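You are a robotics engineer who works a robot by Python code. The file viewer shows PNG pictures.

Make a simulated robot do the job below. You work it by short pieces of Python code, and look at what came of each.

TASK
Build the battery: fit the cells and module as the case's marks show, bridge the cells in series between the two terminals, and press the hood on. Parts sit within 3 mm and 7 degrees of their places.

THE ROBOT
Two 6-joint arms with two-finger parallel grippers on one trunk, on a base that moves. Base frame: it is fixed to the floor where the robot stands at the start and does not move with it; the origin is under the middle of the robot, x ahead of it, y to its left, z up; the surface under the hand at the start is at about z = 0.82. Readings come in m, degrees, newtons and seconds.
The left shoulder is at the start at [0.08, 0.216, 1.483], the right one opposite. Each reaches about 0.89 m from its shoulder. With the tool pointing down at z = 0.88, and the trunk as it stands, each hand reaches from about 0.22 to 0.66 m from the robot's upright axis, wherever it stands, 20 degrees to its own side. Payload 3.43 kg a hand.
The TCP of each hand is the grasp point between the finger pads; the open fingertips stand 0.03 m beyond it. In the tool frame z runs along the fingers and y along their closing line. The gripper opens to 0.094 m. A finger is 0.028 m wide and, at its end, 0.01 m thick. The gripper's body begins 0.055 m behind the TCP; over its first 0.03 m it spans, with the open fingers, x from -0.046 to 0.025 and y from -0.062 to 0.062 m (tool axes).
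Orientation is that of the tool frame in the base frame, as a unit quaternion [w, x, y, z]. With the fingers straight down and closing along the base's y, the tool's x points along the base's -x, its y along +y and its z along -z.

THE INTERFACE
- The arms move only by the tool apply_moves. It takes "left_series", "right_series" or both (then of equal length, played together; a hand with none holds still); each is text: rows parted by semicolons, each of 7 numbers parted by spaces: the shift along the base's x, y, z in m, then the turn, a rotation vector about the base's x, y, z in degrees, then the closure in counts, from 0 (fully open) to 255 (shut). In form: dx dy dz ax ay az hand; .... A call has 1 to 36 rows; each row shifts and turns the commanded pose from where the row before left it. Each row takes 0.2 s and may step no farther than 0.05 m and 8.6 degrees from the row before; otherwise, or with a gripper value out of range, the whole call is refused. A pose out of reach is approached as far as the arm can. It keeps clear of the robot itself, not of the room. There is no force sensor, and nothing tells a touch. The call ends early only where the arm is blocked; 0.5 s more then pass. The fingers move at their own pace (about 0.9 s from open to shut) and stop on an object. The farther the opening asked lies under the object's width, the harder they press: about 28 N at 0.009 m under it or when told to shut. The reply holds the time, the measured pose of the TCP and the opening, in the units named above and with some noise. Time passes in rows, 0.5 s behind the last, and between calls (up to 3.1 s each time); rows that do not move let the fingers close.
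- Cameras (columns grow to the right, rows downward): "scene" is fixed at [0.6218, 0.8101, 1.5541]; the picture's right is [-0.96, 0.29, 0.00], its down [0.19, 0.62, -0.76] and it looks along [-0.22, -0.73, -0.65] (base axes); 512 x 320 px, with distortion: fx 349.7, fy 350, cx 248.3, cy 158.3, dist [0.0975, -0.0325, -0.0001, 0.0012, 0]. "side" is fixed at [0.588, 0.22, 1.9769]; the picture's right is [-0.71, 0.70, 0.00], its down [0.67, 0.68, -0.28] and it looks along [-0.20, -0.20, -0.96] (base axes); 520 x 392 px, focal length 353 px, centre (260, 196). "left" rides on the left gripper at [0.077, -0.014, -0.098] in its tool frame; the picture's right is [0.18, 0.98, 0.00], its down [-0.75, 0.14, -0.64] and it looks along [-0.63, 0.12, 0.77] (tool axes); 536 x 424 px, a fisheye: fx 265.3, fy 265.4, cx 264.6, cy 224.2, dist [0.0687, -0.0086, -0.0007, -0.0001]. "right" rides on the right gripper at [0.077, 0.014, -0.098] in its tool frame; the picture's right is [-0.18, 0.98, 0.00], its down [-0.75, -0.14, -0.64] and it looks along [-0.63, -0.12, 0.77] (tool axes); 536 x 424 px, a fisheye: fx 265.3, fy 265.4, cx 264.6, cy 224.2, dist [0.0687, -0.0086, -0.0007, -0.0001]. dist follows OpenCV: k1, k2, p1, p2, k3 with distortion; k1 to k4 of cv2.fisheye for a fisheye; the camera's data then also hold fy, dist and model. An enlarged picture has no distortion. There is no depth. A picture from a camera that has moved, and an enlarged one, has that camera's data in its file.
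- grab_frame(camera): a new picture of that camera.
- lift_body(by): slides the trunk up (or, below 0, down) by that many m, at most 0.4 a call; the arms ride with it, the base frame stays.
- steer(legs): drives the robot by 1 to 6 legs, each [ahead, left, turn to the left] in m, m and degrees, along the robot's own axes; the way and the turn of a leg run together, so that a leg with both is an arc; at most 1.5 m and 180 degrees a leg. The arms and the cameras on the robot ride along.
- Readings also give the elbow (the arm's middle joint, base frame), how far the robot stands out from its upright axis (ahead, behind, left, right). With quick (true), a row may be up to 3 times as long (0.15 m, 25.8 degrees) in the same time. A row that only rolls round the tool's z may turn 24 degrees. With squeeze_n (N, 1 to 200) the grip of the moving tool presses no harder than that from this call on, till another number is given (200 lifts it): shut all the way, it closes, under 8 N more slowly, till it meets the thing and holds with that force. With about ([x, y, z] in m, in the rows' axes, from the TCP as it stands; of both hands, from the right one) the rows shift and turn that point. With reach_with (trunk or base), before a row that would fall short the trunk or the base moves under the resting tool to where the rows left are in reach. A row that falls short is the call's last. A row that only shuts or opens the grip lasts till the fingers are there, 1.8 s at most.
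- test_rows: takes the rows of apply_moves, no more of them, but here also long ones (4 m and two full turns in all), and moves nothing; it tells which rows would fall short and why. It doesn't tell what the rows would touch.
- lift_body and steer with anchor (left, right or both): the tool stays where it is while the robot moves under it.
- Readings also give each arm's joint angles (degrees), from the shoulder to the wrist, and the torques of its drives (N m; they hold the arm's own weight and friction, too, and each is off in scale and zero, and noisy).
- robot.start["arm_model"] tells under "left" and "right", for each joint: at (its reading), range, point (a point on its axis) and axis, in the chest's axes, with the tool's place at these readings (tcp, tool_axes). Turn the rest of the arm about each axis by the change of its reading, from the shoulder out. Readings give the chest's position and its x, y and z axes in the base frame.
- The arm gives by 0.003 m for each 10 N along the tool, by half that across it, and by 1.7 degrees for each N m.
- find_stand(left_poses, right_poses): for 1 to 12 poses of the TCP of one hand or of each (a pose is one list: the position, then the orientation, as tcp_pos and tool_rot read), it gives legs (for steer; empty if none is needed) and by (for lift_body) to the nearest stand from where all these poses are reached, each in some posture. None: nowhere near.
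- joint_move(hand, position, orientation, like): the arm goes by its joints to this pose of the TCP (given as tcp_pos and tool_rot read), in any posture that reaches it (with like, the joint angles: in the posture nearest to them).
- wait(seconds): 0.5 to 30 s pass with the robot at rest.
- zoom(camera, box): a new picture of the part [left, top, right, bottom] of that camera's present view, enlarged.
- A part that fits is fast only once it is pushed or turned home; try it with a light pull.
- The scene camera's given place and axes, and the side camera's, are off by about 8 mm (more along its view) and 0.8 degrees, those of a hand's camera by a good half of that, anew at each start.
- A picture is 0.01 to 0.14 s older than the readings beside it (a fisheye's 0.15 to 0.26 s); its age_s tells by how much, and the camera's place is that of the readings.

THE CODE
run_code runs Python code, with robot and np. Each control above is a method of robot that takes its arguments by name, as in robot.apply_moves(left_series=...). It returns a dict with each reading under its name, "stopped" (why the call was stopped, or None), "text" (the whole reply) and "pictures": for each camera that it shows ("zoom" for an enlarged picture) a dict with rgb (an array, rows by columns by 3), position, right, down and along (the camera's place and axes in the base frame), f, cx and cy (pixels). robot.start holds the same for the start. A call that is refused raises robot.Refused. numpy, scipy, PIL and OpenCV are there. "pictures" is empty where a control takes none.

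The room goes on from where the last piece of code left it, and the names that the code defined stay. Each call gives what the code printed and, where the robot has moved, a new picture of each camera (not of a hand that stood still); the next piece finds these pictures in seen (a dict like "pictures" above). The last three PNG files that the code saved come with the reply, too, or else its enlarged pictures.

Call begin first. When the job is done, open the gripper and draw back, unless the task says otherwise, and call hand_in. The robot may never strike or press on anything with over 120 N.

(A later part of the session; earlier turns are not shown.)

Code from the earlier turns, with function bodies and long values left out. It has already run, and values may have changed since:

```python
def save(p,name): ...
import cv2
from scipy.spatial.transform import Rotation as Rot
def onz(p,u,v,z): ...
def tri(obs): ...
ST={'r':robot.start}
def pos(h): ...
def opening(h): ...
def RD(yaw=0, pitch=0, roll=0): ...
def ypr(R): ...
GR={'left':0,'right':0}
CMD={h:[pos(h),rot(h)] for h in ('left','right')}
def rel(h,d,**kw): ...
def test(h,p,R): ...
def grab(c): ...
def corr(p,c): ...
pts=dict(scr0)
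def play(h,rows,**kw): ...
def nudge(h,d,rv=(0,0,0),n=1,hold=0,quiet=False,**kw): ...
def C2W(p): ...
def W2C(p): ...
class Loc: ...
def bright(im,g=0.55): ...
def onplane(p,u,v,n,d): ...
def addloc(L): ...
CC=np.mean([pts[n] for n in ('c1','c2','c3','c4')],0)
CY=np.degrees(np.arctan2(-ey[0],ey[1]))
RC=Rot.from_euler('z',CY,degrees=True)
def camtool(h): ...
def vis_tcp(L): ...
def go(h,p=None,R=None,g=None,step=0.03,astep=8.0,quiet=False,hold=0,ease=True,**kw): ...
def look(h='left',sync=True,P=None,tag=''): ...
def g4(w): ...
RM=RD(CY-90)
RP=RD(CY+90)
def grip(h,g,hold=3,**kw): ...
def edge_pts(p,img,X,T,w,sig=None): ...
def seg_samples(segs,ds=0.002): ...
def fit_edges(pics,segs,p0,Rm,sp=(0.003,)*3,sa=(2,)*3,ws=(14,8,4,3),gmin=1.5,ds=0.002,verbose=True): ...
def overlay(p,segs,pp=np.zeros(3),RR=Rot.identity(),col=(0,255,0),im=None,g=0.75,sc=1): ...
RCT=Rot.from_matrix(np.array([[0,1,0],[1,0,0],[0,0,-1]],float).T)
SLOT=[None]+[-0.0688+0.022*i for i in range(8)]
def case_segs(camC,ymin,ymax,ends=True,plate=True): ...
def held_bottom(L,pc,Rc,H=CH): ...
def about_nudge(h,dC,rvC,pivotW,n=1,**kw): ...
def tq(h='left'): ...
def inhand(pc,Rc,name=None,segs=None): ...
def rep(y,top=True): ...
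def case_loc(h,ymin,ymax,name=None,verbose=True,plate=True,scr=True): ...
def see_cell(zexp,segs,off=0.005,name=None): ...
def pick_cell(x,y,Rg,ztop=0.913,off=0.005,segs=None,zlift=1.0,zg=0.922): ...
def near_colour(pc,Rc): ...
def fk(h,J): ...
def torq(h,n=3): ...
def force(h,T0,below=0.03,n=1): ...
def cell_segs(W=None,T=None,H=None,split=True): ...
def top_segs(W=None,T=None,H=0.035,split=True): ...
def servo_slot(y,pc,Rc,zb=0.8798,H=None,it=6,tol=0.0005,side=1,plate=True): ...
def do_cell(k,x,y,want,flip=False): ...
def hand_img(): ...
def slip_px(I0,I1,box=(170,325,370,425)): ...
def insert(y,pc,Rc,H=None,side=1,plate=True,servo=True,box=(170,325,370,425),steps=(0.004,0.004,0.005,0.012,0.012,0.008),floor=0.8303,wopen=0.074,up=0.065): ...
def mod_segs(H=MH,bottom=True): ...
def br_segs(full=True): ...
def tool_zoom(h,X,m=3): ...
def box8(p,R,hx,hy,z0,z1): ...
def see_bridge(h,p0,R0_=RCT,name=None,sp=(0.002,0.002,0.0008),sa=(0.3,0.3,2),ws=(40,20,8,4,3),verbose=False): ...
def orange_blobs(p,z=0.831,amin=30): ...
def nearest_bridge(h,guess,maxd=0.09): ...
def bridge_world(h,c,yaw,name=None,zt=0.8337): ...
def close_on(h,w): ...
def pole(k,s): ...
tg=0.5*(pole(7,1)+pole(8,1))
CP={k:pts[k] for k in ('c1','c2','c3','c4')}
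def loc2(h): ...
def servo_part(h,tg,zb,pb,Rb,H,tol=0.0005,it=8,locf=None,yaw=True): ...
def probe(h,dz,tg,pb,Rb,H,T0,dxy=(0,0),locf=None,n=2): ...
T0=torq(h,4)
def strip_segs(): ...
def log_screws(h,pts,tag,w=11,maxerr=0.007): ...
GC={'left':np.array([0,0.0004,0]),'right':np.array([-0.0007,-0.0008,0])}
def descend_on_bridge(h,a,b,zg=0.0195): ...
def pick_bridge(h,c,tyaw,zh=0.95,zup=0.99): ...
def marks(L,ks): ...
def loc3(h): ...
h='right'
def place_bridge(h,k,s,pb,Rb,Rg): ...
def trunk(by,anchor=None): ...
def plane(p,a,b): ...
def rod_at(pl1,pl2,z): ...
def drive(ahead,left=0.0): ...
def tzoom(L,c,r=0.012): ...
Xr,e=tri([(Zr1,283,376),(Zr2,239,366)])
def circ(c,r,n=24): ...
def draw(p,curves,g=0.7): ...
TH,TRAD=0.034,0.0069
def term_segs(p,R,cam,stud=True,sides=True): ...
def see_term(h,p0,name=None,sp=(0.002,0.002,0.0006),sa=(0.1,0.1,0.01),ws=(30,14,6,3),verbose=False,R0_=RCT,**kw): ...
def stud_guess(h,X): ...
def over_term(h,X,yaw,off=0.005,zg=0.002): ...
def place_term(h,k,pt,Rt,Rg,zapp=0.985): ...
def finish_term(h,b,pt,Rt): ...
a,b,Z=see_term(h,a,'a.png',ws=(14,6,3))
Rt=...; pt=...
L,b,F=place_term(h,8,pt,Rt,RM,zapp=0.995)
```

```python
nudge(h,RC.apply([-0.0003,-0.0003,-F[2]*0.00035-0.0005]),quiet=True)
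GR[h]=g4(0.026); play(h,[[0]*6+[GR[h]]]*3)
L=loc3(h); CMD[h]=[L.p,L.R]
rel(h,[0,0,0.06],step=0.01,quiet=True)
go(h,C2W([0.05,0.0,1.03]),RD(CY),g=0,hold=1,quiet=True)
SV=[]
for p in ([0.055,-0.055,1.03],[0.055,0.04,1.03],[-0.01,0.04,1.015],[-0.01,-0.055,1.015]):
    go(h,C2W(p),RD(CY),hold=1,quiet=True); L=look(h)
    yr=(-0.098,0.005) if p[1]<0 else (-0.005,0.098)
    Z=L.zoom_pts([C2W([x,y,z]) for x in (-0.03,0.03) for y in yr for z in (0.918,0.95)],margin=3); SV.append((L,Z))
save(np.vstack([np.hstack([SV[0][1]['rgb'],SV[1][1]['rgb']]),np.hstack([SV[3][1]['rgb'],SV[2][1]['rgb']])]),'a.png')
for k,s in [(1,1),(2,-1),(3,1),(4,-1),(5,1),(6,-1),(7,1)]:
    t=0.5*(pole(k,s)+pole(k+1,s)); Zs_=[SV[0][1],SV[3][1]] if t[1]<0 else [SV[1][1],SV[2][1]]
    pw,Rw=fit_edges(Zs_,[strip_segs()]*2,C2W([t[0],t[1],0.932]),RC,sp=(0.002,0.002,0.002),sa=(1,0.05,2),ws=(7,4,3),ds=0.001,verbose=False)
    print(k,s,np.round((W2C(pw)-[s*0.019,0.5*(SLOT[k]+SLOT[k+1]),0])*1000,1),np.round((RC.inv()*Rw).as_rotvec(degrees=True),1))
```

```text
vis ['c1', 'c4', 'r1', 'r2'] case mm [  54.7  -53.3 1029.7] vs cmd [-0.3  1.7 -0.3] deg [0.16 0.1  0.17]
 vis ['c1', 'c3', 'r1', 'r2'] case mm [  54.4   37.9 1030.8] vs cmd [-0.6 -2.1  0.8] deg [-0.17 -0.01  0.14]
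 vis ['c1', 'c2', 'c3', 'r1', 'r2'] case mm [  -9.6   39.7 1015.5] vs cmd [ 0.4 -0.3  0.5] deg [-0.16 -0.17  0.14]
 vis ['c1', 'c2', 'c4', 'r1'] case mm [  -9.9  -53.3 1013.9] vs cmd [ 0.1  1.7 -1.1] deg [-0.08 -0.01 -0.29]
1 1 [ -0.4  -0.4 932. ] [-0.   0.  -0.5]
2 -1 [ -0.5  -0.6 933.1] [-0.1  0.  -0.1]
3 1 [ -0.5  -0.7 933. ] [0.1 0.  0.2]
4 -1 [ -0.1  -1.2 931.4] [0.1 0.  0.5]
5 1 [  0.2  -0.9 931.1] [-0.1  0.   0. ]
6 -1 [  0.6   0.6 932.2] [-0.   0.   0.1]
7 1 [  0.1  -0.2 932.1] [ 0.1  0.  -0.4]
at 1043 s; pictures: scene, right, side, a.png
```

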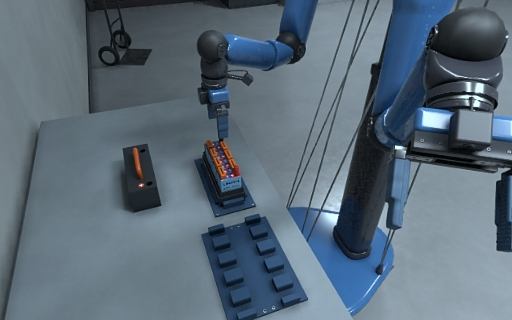

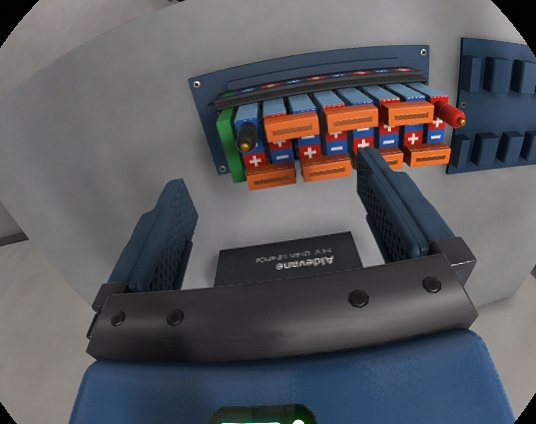

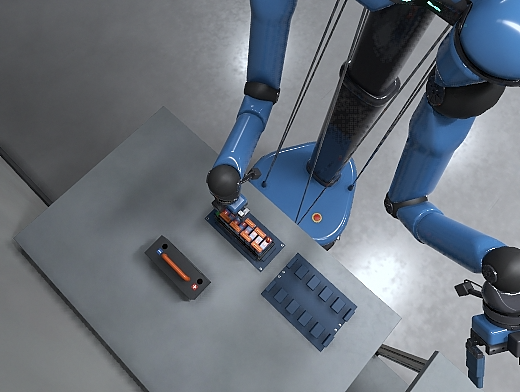

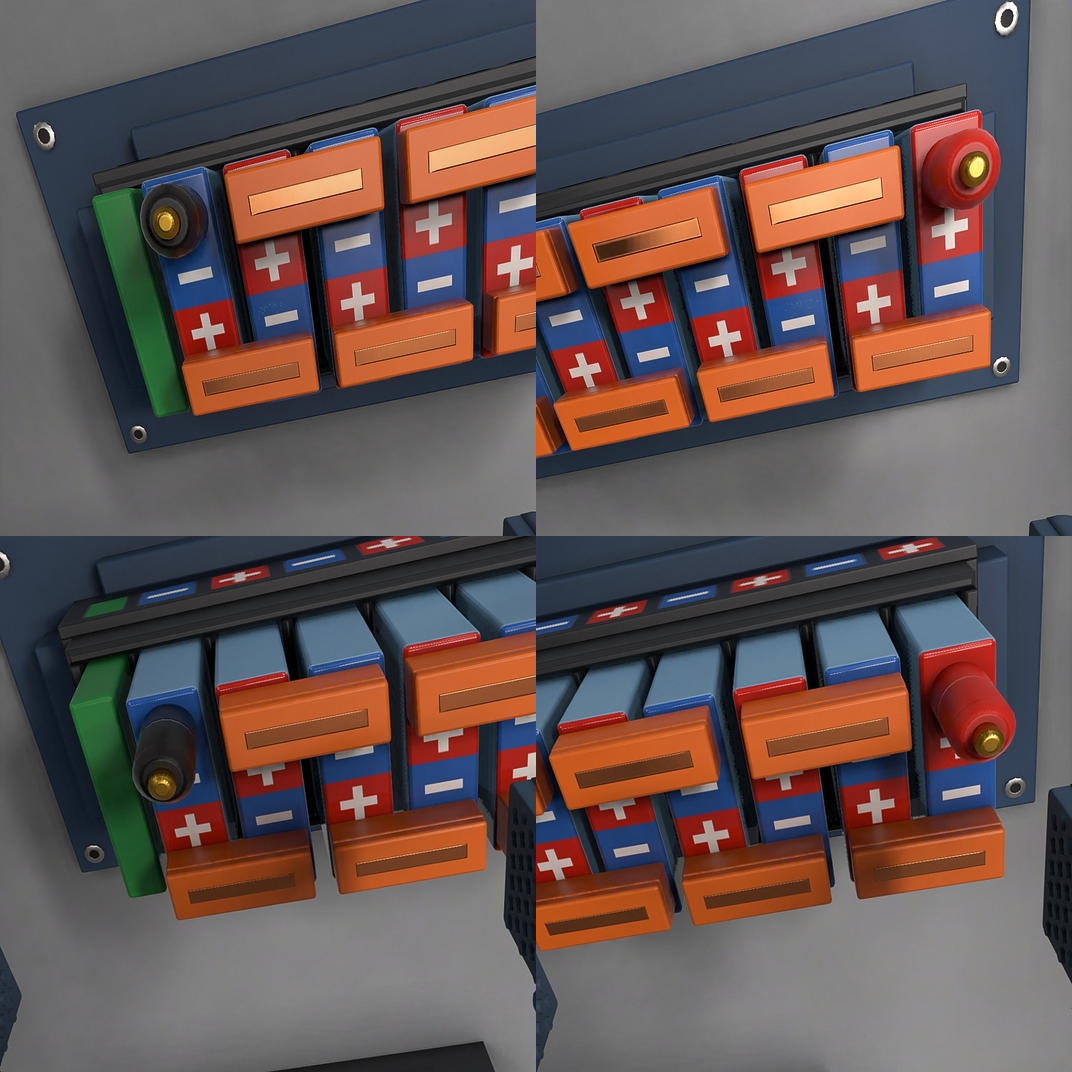

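```python
print(W2C(tri([(SV[0][1],165,222),(SV[3][1],157,250)])[0])*1000,W2C(tri([(SV[1][1],440,166),(SV[2][1],453,206)])[0])*1000)
HB=[[x,y,z] for x in (0.655,0.76) for y in (-0.115,0.125) for z in (0.82,0.96)]
go(h,[0.58,0.0,1.08],RD(CY),hold=1,quiet=True)
H1=Loc(h,CP); ZH1=H1.zoom_pts(HB,margin=0)
go(h,[0.69,0.0,1.10],RD(CY),hold=1,quiet=True)
H2=Loc(h,CP); ZH2=H2.zoom_pts(HB,margin=0)
go(h,[0.69,-0.04,1.08],RP,hold=1,quiet=True)
H3=Loc(h,CP); ZH3=H3.zoom_pts(HB,margin=0)
up2=lambda im: cv2.resize(bright(im,0.6),None,fx=2,fy=2,interpolation=cv2.INTER_CUBIC)
save(up2(ZH1['rgb']),'a.png'); save(up2(ZH2['rgb']),'b.png'); save(up2(ZH3['rgb']),'c.png')
```

```text
[-20.3003 -69.4359 950.9985] [-18.345   85.082  951.2876]
Traceback (most recent call last):
  File "code73", line 4, in <module>
    go(h,[0.58,0.0,1.08],RD(CY),hold=1,quiet=True)
    ~~^^^^^^^^^^^^^^^^^^^^^^^^^^^^^^^^^^^^^^^^^^^^
  File "code17", line 21, in go
    if 'every row is in reach' not in t: raise RuntimeError('not in reach: '+t)
                                         ^^^^^^^^^^^^^^^^^^^^^^^^^^^^^^^^^^^^^^
RuntimeError: not in reach: right hand would fall short: row 8 (row 8: joint 5 at its end (1 is at the shoulder); short by 0.011 m and 0.0 degrees; no clear posture reaches the last pose from here; it does with the base -0.071 m ahead and 0.071 to the left; it does with the tool turned by [15.0, 1.0, 0.0] degrees about the base axes; with reach_with the robot looks for a place from which the rows are in reach)
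at 1043 s; pictures: scene, side
```

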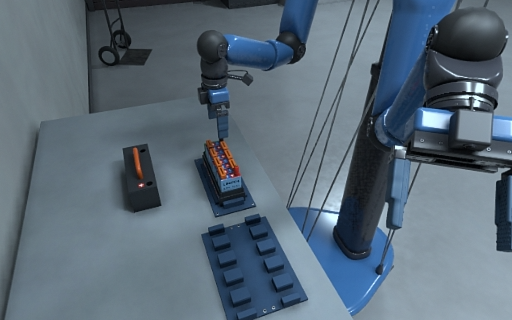

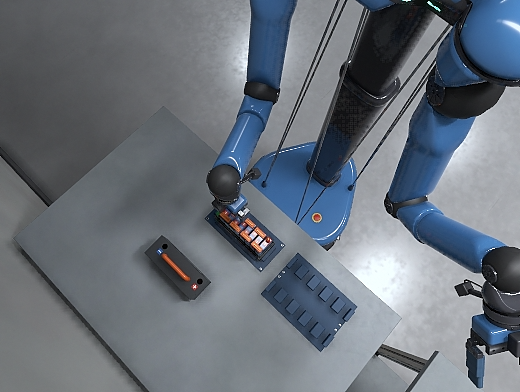

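```python
go(h,[0.56,0.0,1.045],RD(CY),hold=1,quiet=True)
go(h,[0.63,0.0,1.05],RD(CY),hold=1,quiet=True)
H1=Loc(h,CP); ZH1=H1.zoom_pts(HB,margin=0)
go(h,[0.70,0.0,1.08],RD(CY,-12),hold=1,quiet=True)
H2=Loc(h,CP); ZH2=H2.zoom_pts(HB,margin=0)
go(h,[0.69,-0.02,1.08],RP,hold=1,quiet=True)
H3=Loc(h,CP); ZH3=H3.zoom_pts(HB,margin=0)
up2=lambda im: cv2.resize(bright(im,0.6),None,fx=2,fy=2,interpolation=cv2.INTER_CUBIC)
save(up2(ZH1['rgb']),'a.png'); save(up2(ZH2['rgb']),'b.png'); save(up2(ZH3['rgb']),'c.png')
```

```text
loc ['c4'] shift mm [ 0.3  0.4 -0.1] deg [-0.01  0.01  0.01] chi 0.6
loc [] shift mm [0. 0. 0.] deg [0. 0. 0.] chi 0.0
loc ['c1', 'c4'] shift mm [-0.1  1.  -0.2] deg [-0.03 -0.    0.  ] chi 1.7
at 1052 s; pictures: scene, right, side, a.png, b.png, c.png
```

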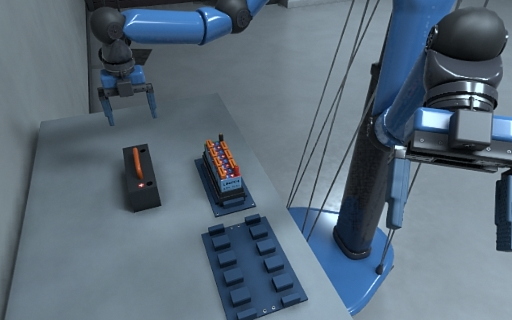

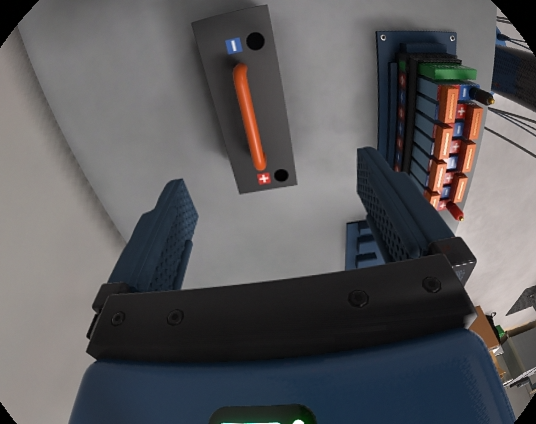

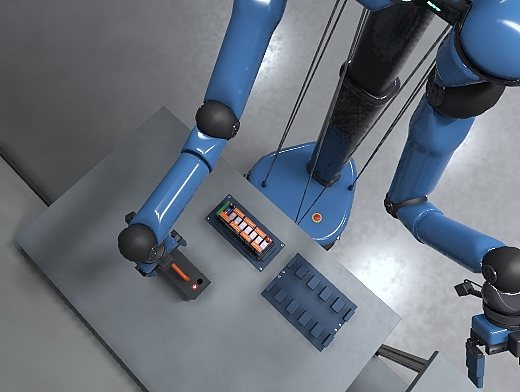

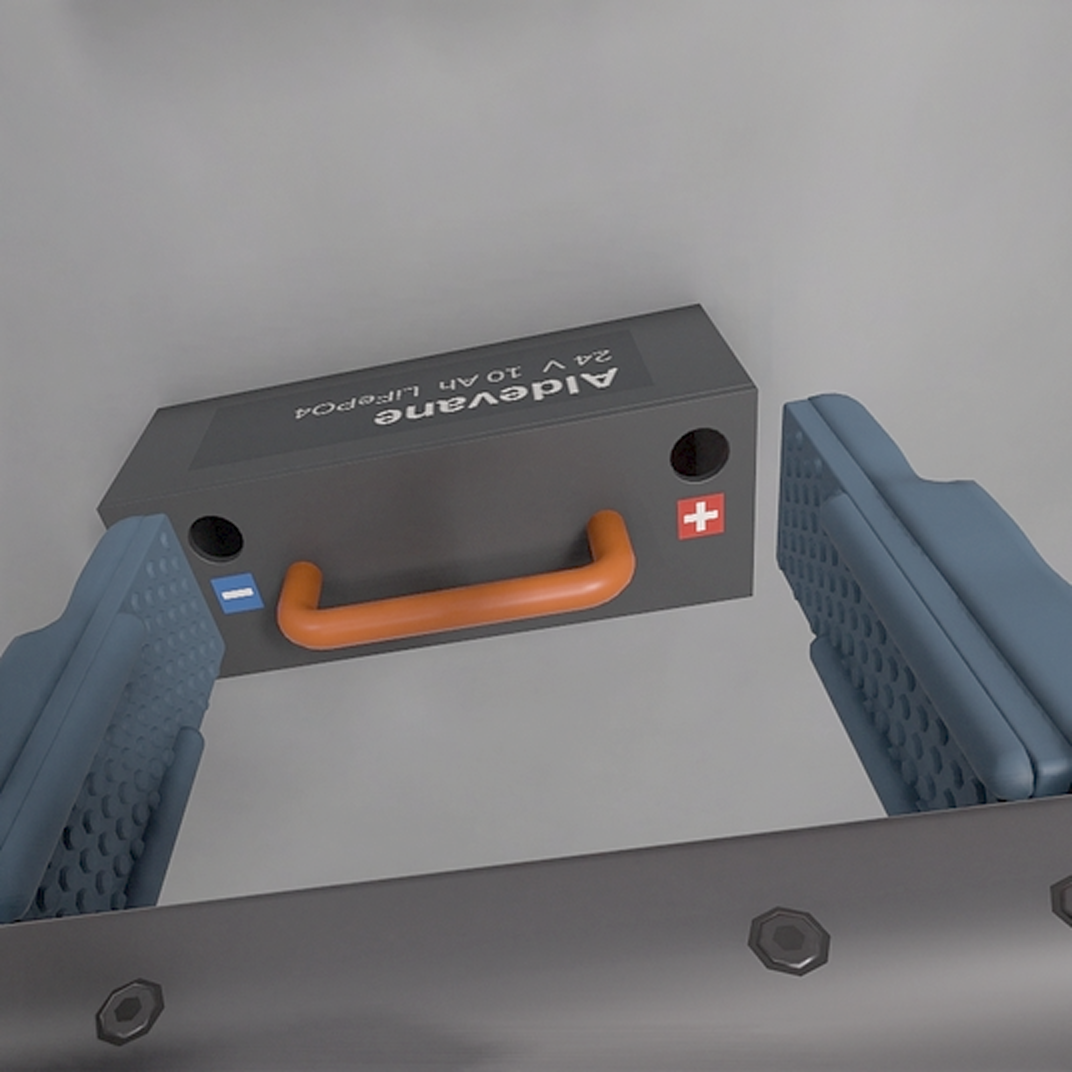

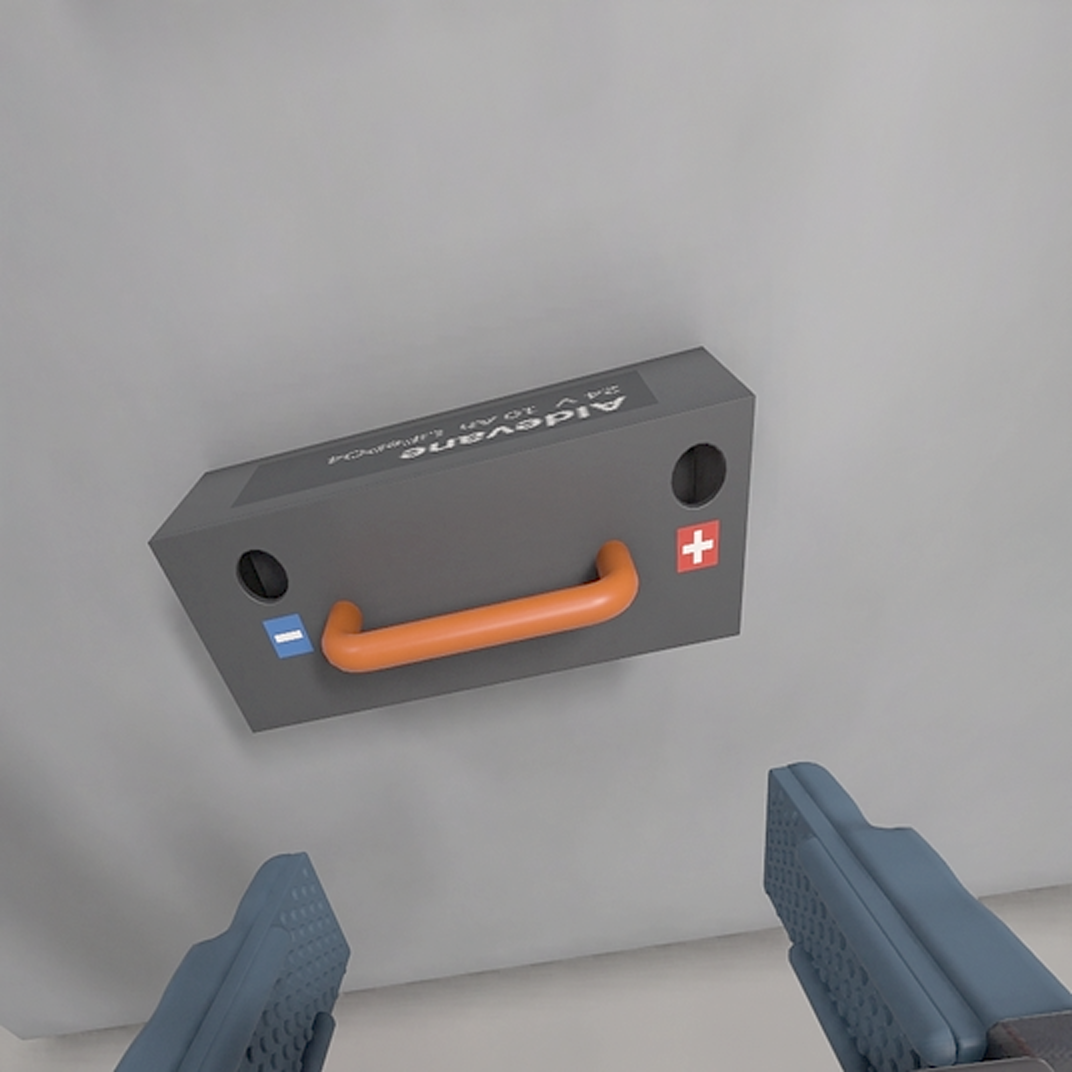

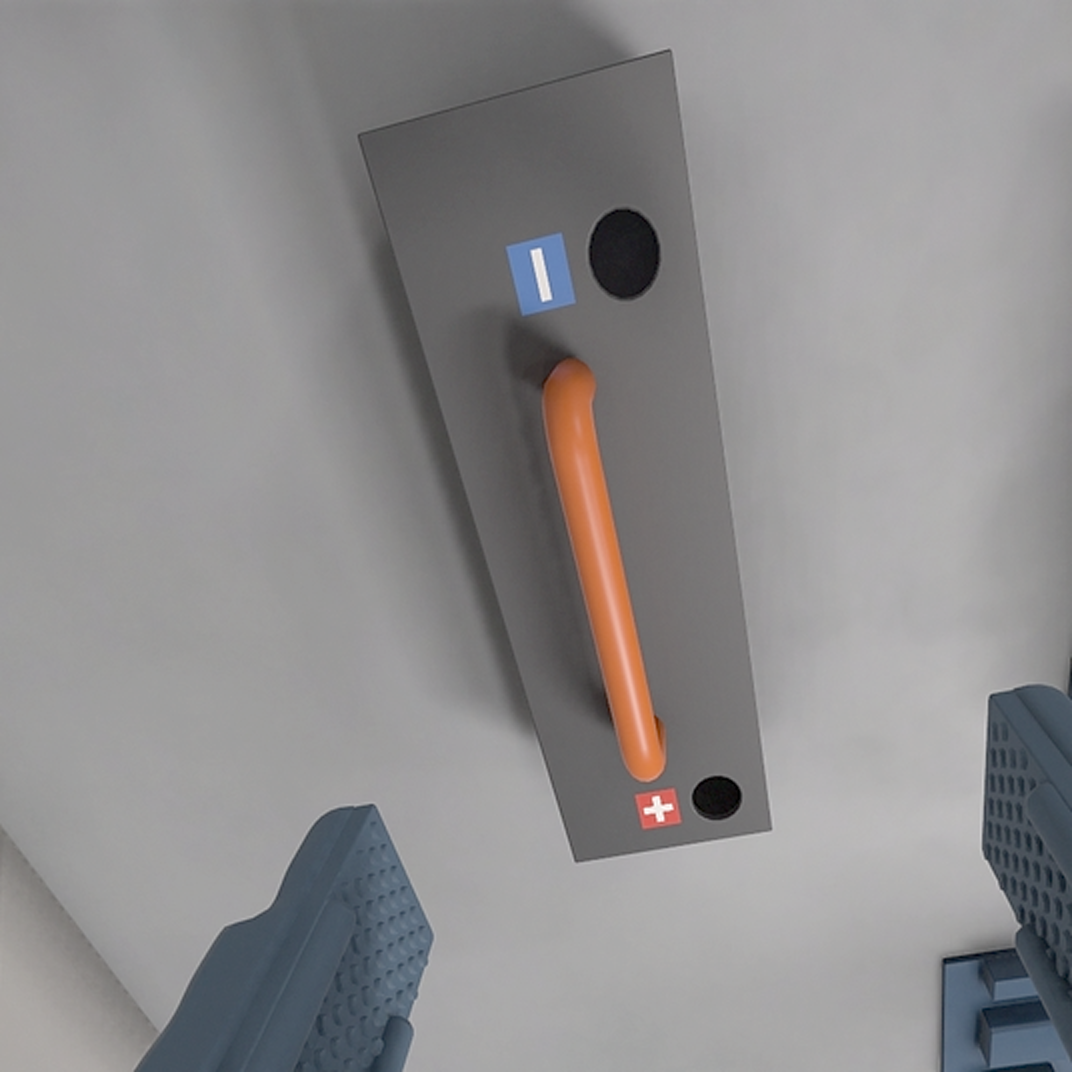

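```python
hp=lambda u,v:((u-0.5)/2,(v-0.5)/2)
F_={'nm':[(ZH1,98,509),(ZH2,149,543),(ZH3,671,50)],'np':[(ZH1,757,387),(ZH2,755,394),(ZH3,772,830)],'fp':[(ZH1,753,596),(ZH2,740,634),(ZH3,576,862)],'fm':[(ZH2,253,733),(ZH3,358,135)],
 'hm':[(ZH1,215,539),(ZH2,263,576),(ZH3,624,254)],'hp':[(ZH1,699,454),(ZH2,698,475),(ZH3,717,797)],'sm':[(ZH1,237,594),(ZH2,288,636),(ZH3,541,275)],'sp':[(ZH1,701,517),(ZH2,697,547),(ZH3,658,808)],
 'bnm':[(ZH1,157,408),(ZH2,205,472)],'bnp':[(ZH1,699,304),(ZH2,703,346)]}
HP={}
for k,o in F_.items():
    X,e=tri([(p,*hp(u,v)) for p,u,v in o]); HP[k]=X; print(k,np.round(W2C(X)*1000,1),e)
hc=np.mean([HP[k] for k in ('nm','np','fp','fm')],0); d=HP['np']-HP['nm']+HP['fp']-HP['fm']; hy=np.degrees(np.arctan2(-d[0],d[1])); RH=Rot.from_euler('z',hy,degrees=True)
print(hc,hy)
for k in HP: print(k,np.round(RH.inv().apply(HP[k]-hc)*1000,1))
# handle: silhouettes of the bar in ZH1, ZH2 meet the hood's mid plane
nx=RH.apply([1,0,0])
for p,uv in [(ZH1,(460,588)),(ZH1,(466,631)),(ZH2,(480,607)),(ZH2,(488,649)),(ZH1,(277,612)),(ZH1,(636,560))]:
    print(np.round(RH.inv().apply(onplane(p,*hp(*uv),nx,nx@hc)-hc)*1000,1))
print(RH.inv().apply(onz(ZH3,*hp(578,560),hc[2]+0.028)-hc)*1000,RH.inv().apply(onz(ZH3,*hp(620,552),hc[2]+0.028)-hc)*1000)
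```

```text
nm [ 190.8 -169.3  897.4] [array([-0.4,  0.3]), array([ 0.3, -0.4]), array([-0.2,  0. ])]
np [190.5  33.9 897.2] [array([0. , 0.7]), array([ 0.6, -0.4]), array([ 0.2, -0.6])]
fp [264.2  34.  897.6] [array([-0.3,  0.2]), array([ 0.4, -0.2]), array([-0. , -0.1])]
fm [ 264.  -169.3  898.7] [array([0.2, 0.2]), array([ 0.3, -0.5])]
hm [ 208.4 -136.8  897.1] [array([0.2, 0.3]), array([ 0.1, -0.1]), array([ 0.2, -0.6])]
hp [208.3  17.  897.2] [array([-0.3,  0.4]), array([ 0.6, -0.3]), array([ 0.1, -0.4])]
sm [ 229.5 -136.8  898.3] [array([-0.1,  0.3]), array([0.6, 0. ]), array([ 0.4, -0.9])]
sp [229.6  16.9 898.2] [array([-0.5,  0.3]), array([ 0.7, -0.2]), array([ 0.1, -0.3])]
bnm [ 190.9 -170.4  818.4] [array([-0.2,  0. ]), array([ 0.2, -0. ])]
bnp [190.6  33.9 820.3] [array([-0.,  0.]), array([ 0., -0.])]
[ 0.7075 -0.021   0.8977] 2.7947116478333727
nm [ -36.6 -101.6   -0.3]
np [-36.8 101.6  -0.5]
fp [ 36.8 101.7  -0.2]
fm [  36.6 -101.7    1. ]
hm [-19.  -69.1  -0.6]
hp [-19.1  84.7  -0.5]
sm [  2.  -69.1   0.6]
sp [ 2.2 84.6  0.5]
bnm [ -36.6 -102.7  -79.4]
bnp [-36.7 101.6 -77.4]
[ 0.   7.4 21.4]
[ 0.   8.9 43.9]
[ 0.   5.8 16.5]
[-0.   8.3 48.7]
[  0.  -51.7  18.1]
[ 0.  61.1 21.8]
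[ 6.0851 -8.7848 28.    ] [-5.4144 -8.6238 28.    ]
at 1052 s; pictures: none, as the robot has not moved
```

```python
for uv in [(506,245),(562,233),(576,304),(523,316),(588,254),(661,254),(624,208),(624,300)]: print(np.round(RH.inv().apply(onz(ZH3,*hp(*uv),0.8975)-hc)*1000,1),end=' ')
HX,HY,HH=0.0367,0.10165,0.0773
def rectsegs(x0,x1,y0,y1,z): return [((x0,y0,z),(x1,y0,z)),((x1,y0,z),(x1,y1,z)),((x1,y1,z),(x0,y1,z)),((x0,y1,z),(x0,y0,z))]
def ringsegs(cx,cy,r,z,n=12):
    t=np.linspace(0,2*np.pi,n+1); r=r*(1+1/np.cos(np.pi/n))/2
    return [((cx+r*np.cos(a),cy+r*np.sin(a),z),(cx+r*np.cos(b),cy+r*np.sin(b),z)) for a,b in zip(t[:-1],t[1:])]
SGM=rectsegs(0.002-0.0075,0.002+0.0075,-0.069-0.0075,-0.069+0.0075,0.0004); SGP=rectsegs(0.002-0.0075,0.002+0.0075,0.085-0.0075,0.085+0.0075,0.0004)
TOP=rectsegs(-HX,HX,-HY,HY,0)
ph,Rh=fit_edges([ZH2,ZH3],[[TOP[0],TOP[1],TOP[2],((-HX,-HY,-HH),(-HX,HY,-HH))],TOP],hc,RH,sp=(0.002,)*3,sa=(0.1,0.1,1),ws=(6,3))
print(ph,(Rh).as_rotvec(degrees=True))
save(overlay(ZH3,TOP+SGM+SGP+ringsegs(-0.019,-0.069,0.009,0)+ringsegs(-0.019,0.085,0.009,0),ph,Rh,sc=2,g=0.6),'a.png')
go(h,[0.645,-0.021,1.03],RP,g=g4(0.045),quiet=True)
drive(0.06)
BAR=ph+[0,0,0.0326]
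tgt=lambda z: np.array([BAR[0],BAR[1],z])-RP.apply(GC[h])
go(h,tgt(0.985),RP,step=0.015,hold=1)
Ph=corr(grab(h),h); save(overlay(Ph,TOP+SGM+SGP,ph,Rh,sc=2),'b.png')
```

```text
[  9.3 -76.1  -0.2] [ -4.8 -75.7  -0.2] [ -4.7 -61.5  -0.2] [  9.2 -61.7  -0.2] [-10.1 -70.6  -0.2] [-27.8 -67.2  -0.2] [-20.7 -77.4  -0.2] [-16.9 -60.   -0.2]   seg res px [-0.2, 0.0, 0.4, 0.2]
  seg res px [-0.1, -0.2, -0.3, -0.0]
[ 0.7075 -0.0213  0.8984] [-0.0103  0.2598  2.7333]
drive None [] [0.0321, -0.0005, 0.3] -> [0.0917, -0.0021, 0.2] [0.091, 0.0, 1.4799] [1.0, 0.0068, 0.0002]
left [0.0597 0.0016 0.    ] [ 58.1 -54.9   0. ]
right [ 0.059  -0.0007  0.0012] [92.8  0.1  0.1]
right t=1058.5 pos [ 0.7083 -0.0219  0.984 ] ypr [92.8  0.1  0.1] open 0.0444 err [ 1.5  0.1 -1. ] J [-19.5, 37.6, 0.0, 54.5, 0.0, -92.2, -73.0] T [0.05, 19.08, -0.54, 6.95, -0.08, -0.09, 0.03]
at 1059 s; pictures: scene, right, left, side, a.png, b.png
```

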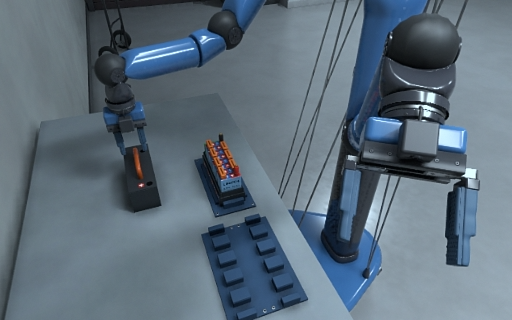

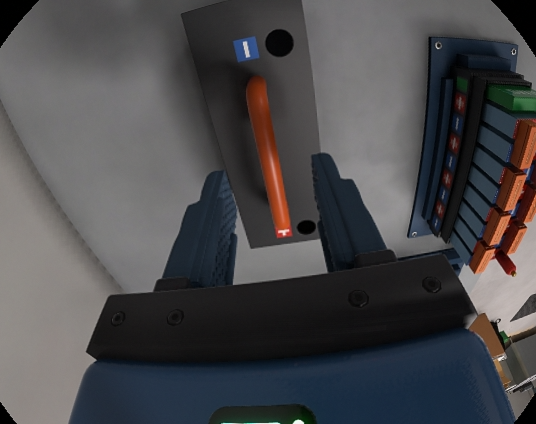

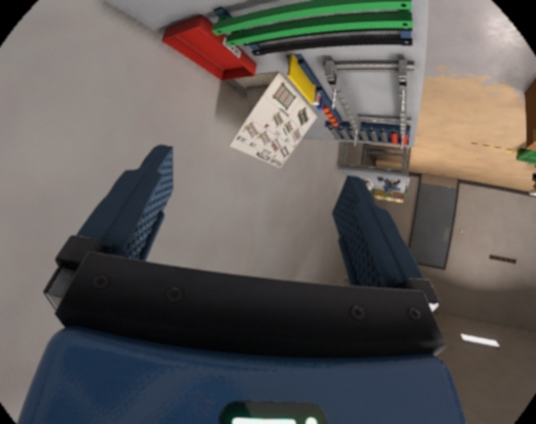

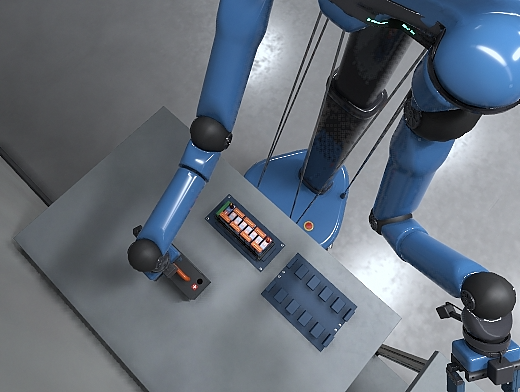

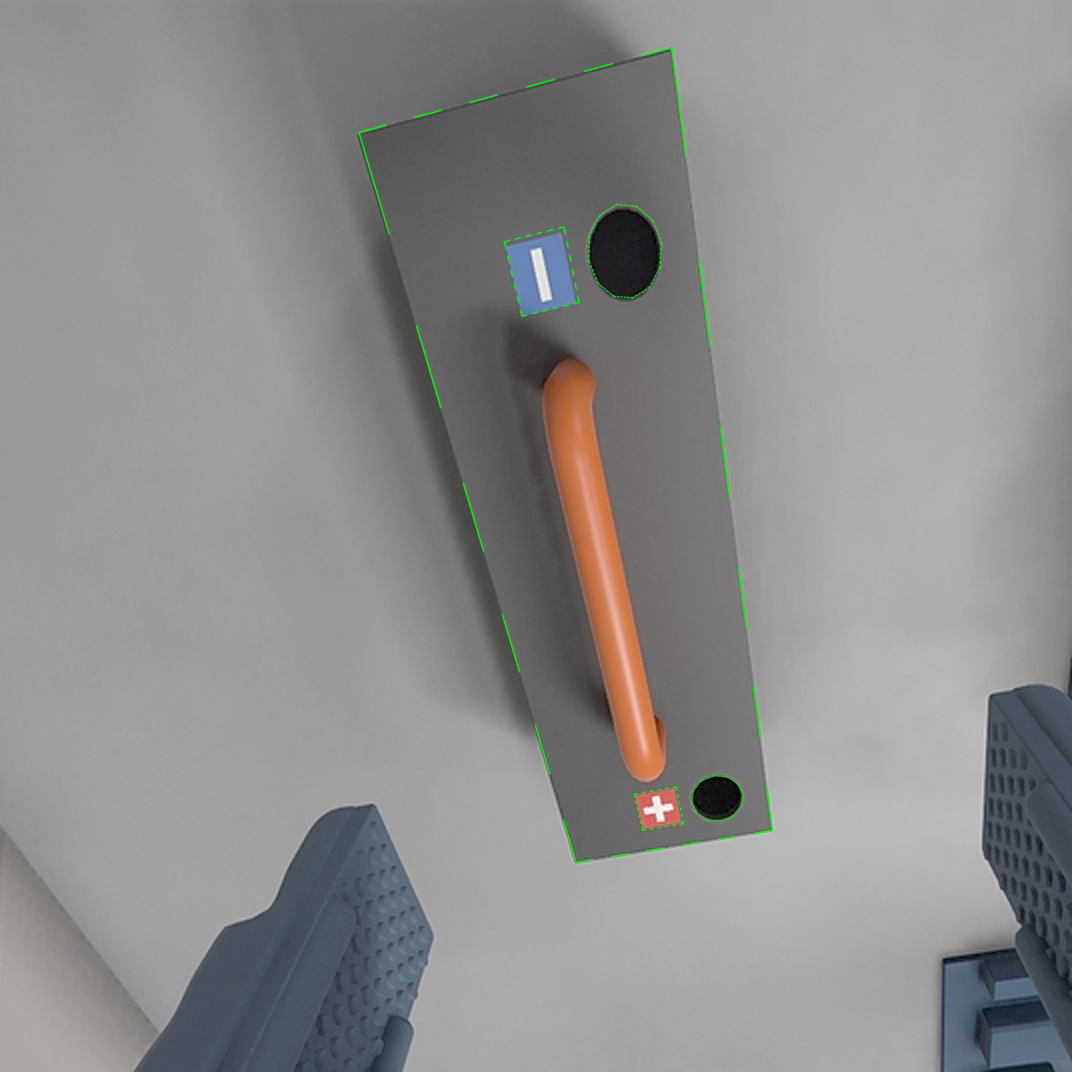

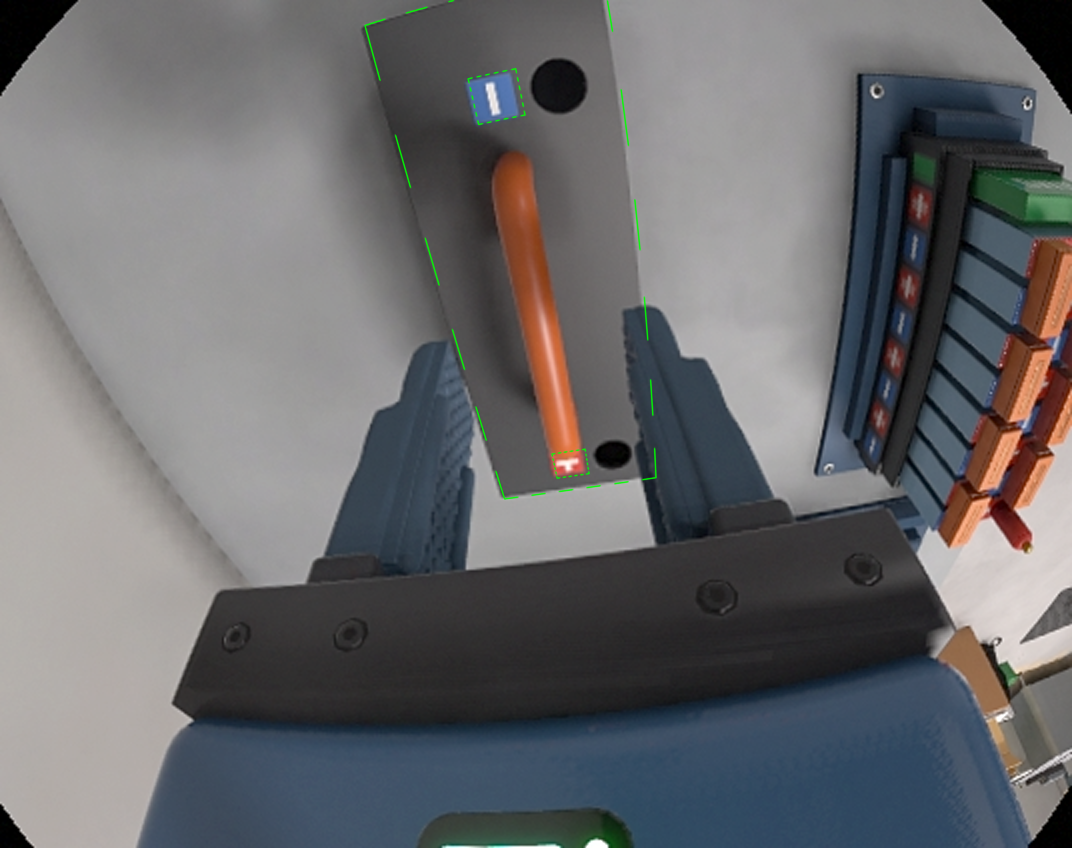

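```python
SGM=rectsegs(0.0022-0.007,0.0022+0.007,-0.0688-0.007,-0.0688+0.007,0.0003); SGP=rectsegs(0.0022-0.007,0.0022+0.007,0.085-0.007,0.085+0.007,0.0003)
HOLM=ringsegs(-0.019,-0.0688,0.0086,0); HOLP=ringsegs(-0.019,0.085,0.0086,0)
HT=[((-HX,-0.08,0),(-HX,-0.012,0)),((HX,-0.08,0),(HX,-0.002,0))]+SGM+HOLM
RHT=RP.inv()*RC
def see_hood(p0,R0_=RHT,name=None,ws=(16,8,4,3),sa=(0.3,0.3,1),sp=(0.002,0.002,0.001),verbose=False,extra=[]):
    p0=np.array(p0,float); sg=HT+extra
    Z=tool_zoom(h,[p0+R0_.apply(q) for s in sg for q in s],m=0)
    a,b=fit_edges(Z,sg,p0,R0_,sp=sp,sa=sa,ws=ws,verbose=verbose)
    if name: save(overlay(Z,sg,a,b,g=0.6),name)
    return a,b
def hood_guess():
    L=Loc(h,{},verbose=False); p,R=vis_tcp(L); return R.inv().apply(ph-p)
go(h,tgt(0.937),RP,step=0.01,hold=1,quiet=True)
for i in range(3):
    a,b=see_hood(hood_guess(),name='a.png'); rv=(RHT.inv()*b).as_rotvec(degrees=True); print(np.round(a*1000,1),np.round(rv,2))
    e=a-GC[h]; e[2]=0
    if abs(e[1])<0.0006 and abs(e[0])<0.0015: break
    nudge(h,CMD[h][1].apply(e*0.8),hold=1,quiet=True)
Tfree=torq(h,4)
close_on(h,0.0115)
a1,b1=see_hood(a,b); print('closed',np.round(a1*1000,1),np.round((RHT.inv()*b1).as_rotvec(degrees=True),2))
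rel(h,[0,0,0.02],step=0.005,hold=2)
a2,b2=see_hood(a1,b1,name='b.png',sa=(1,1,1)); print('lifted',np.round(a2*1000,1),np.round((RHT.inv()*b2).as_rotvec(degrees=True),2),'F',force(h,Tfree,n=4))
```

```text
[-0.4  0.3 35.6] [-0.04  0.04 -0.11]
[-1.3  0.  36. ] [-0.04  0.03 -0.1 ]
[-1.8 -0.5 36.4] [-0.03  0.05 -0.11]
 opening 0.0113
closed [-1.2 -0.6 36.7] [-0.02  0.09 -0.08]
right t=1068.1 pos [ 0.7068 -0.0227  0.9563] ypr [92.8  0.1  0.1] open 0.0113 err [ 1.5 -0.8 -0.7] J [-19.5, 38.1, 0.0, 48.5, 0.0, -86.8, -73.0] T [0.04, 20.24, -0.5, 7.24, -0.1, -0.08, 0.06]
lifted [-1.1 -0.5 36.7] [0.1  0.13 0.08] F [ 0.0869 -0.0634  1.857 ]
at 1070 s; pictures: scene, right, side, a.png, b.png
```

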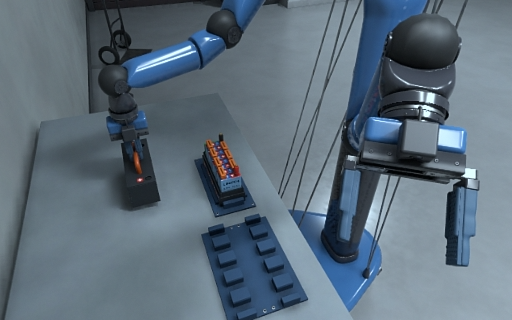

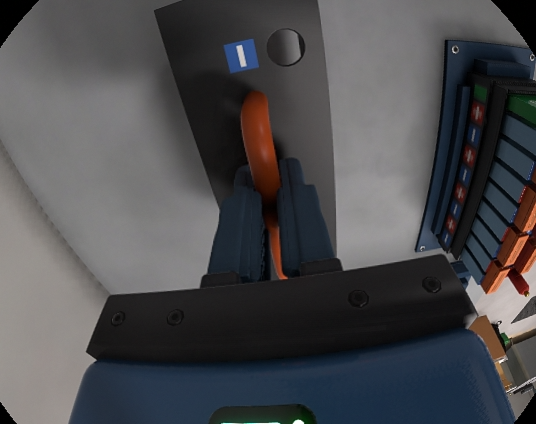

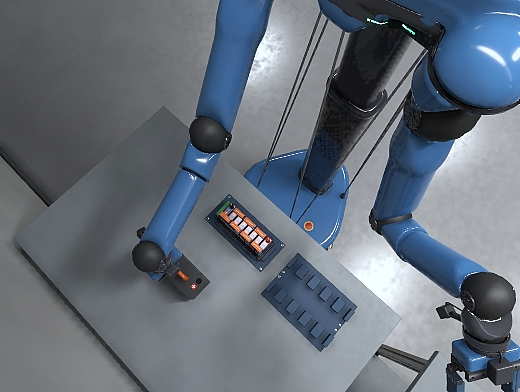

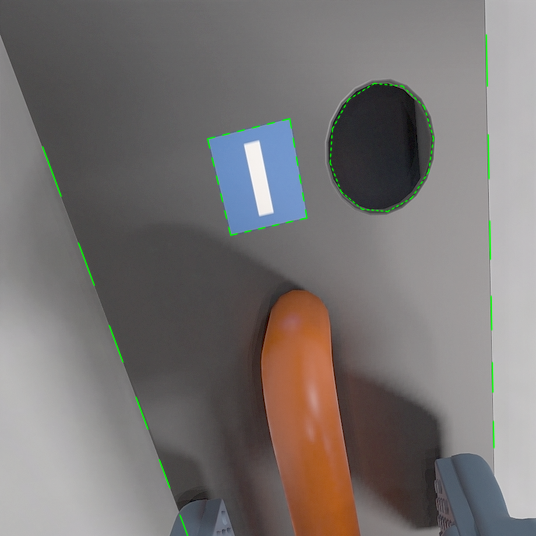

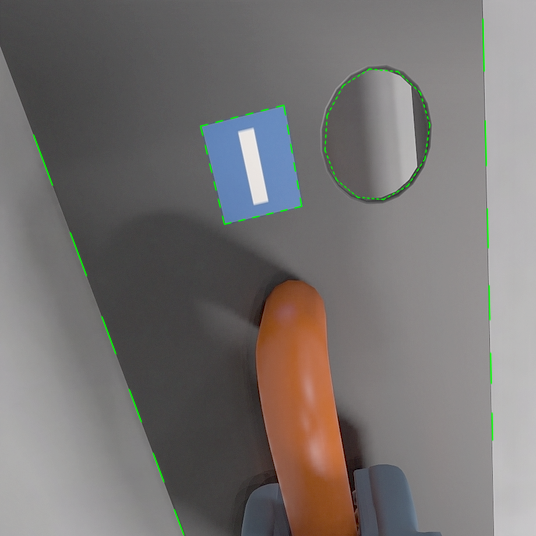

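```python
phd,Rhd=a2,RHT
rel(h,[0,0,1.068-CMD[h][0][2]],step=0.02,quiet=True)
trunk(0.022)
drive(-0.15)
print(ST['r']['trunk travel left (down, up)'])
test(h,C2W([0,0,1.085]),RP); test(h,C2W([0,0,0.96]),RP)
def left_view(camC,aimC,off=17):
    cam=C2W(camC); d=C2W(aimC)-cam; yaw=np.degrees(np.arctan2(d[1],d[0])); el=np.degrees(np.arctan2(np.hypot(d[0],d[1]),-d[2]))
    R=RD(yaw,-(el-off)); c,M=camtool('left'); return cam-R.apply(c),R
for camC in ([-0.17,0.28,1.08],[-0.13,0.30,1.08],[-0.10,0.32,1.10],[-0.2,0.22,1.10]):
    p,R=left_view(camC,[0,0.02,0.90]); print(camC,np.round(W2C(p),3),np.round(ypr(R),1)); test('left',p,R)
```

```text
trunk dz 0.022 None [] [array([ 0.2, -0.7,  0. ]), array([ 0.4, -0.1, -2.5])]
drive None [] [0.0917, -0.0021, 0.2] -> [-0.0573, -0.0008, 0.2] [-0.0584, -0.0006, 1.5017] [1.0, 0.0031, -0.0011]
left [-0.1476 -0.002   0.0007] [ 57.7 -55.    0.1]
right [-0.1492 -0.0021  0.0014] [92.7  0.   0. ]
[-0.833, 0.007]
every row is in reach
every row is in reach
[-0.17, 0.28, 1.08] [-0.095  0.184  1.059] [-54.  -42.9   0. ]
every row is in reach
[-0.13, 0.3, 1.08] [-0.069  0.195  1.059] [-62.3 -42.8   0. ]
every row is in reach
[-0.1, 0.32, 1.1] [-0.052  0.209  1.075] [-68.8 -40.7  -0. ]
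every row is in reach
[-0.2, 0.22, 1.1] [-0.108  0.143  1.069] [-42.2 -37.7   0. ]
left hand would fall short: row 4, 5, 6, 7, 8 (row 4: the arm would meet the robot's body; short by 0.014 m and 3.0 degrees; another posture of the arm reaches the last pose; with reach_with the robot looks for a place from which the rows are in reach)
at 1076 s; pictures: scene, right, left, side
```

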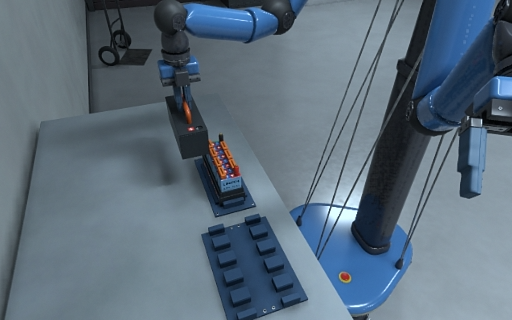

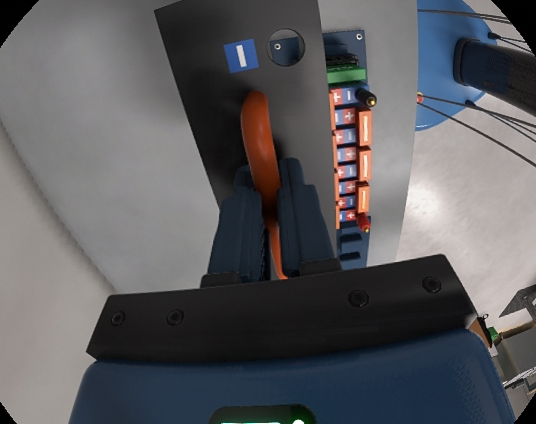

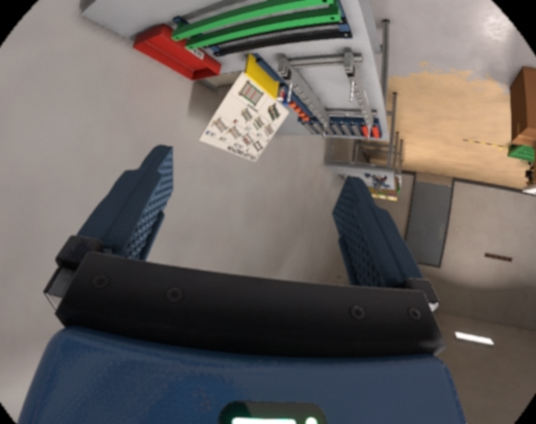

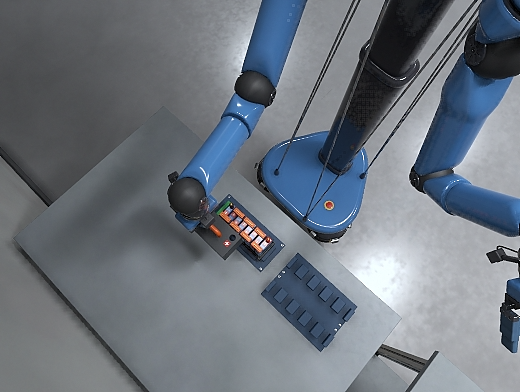

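```python
p,R=left_view([-0.175,0.30,1.08],[0,0.02,0.90],off=15)
go('left',[0.42,0.42,1.15],RD(0,-40),quiet=True)
go('left',p,R,hold=2)
offw=RP.apply(phd); htgt=lambda z: np.array([CC[0]-offw[0],CC[1]-offw[1],z])
go(h,htgt(1.083),RP,step=0.012,hold=2)
LL=Loc('left',pts); save(cv2.resize(bright(LL.raw['rgb'],0.7),None,fx=2,fy=2),'a.png')
```

```text
left t=1083.0 pos [0.3637 0.2318 1.0646] ypr [-55.2 -46.2  -0.1] open 0.0939 err [-2.6 -0.6 -2.3] J [28.0, -8.7, 0.0, 118.0, 46.5, -98.7, -71.4] T [-1.26, 4.56, 0.09, 8.89, 1.02, 0.49, 0.0]
right t=1086.7 pos [0.4736 0.0345 1.083 ] ypr [92.7  0.   0. ] open 0.0113 err [-3.  0.  0.] J [-28.8, 29.2, 0.0, 82.9, 0.0, -112.1, -63.6] T [-0.06, 17.81, -0.33, 7.65, -0.06, -0.19, 0.08]
loc ['c1', 'c3', 'r1', 'r2'] shift mm [ 0.4 -0.8  0.6] deg [-0.02 -0.03  0.01] chi 1.5
at 1087 s; pictures: scene, right, left, side, a.png
```

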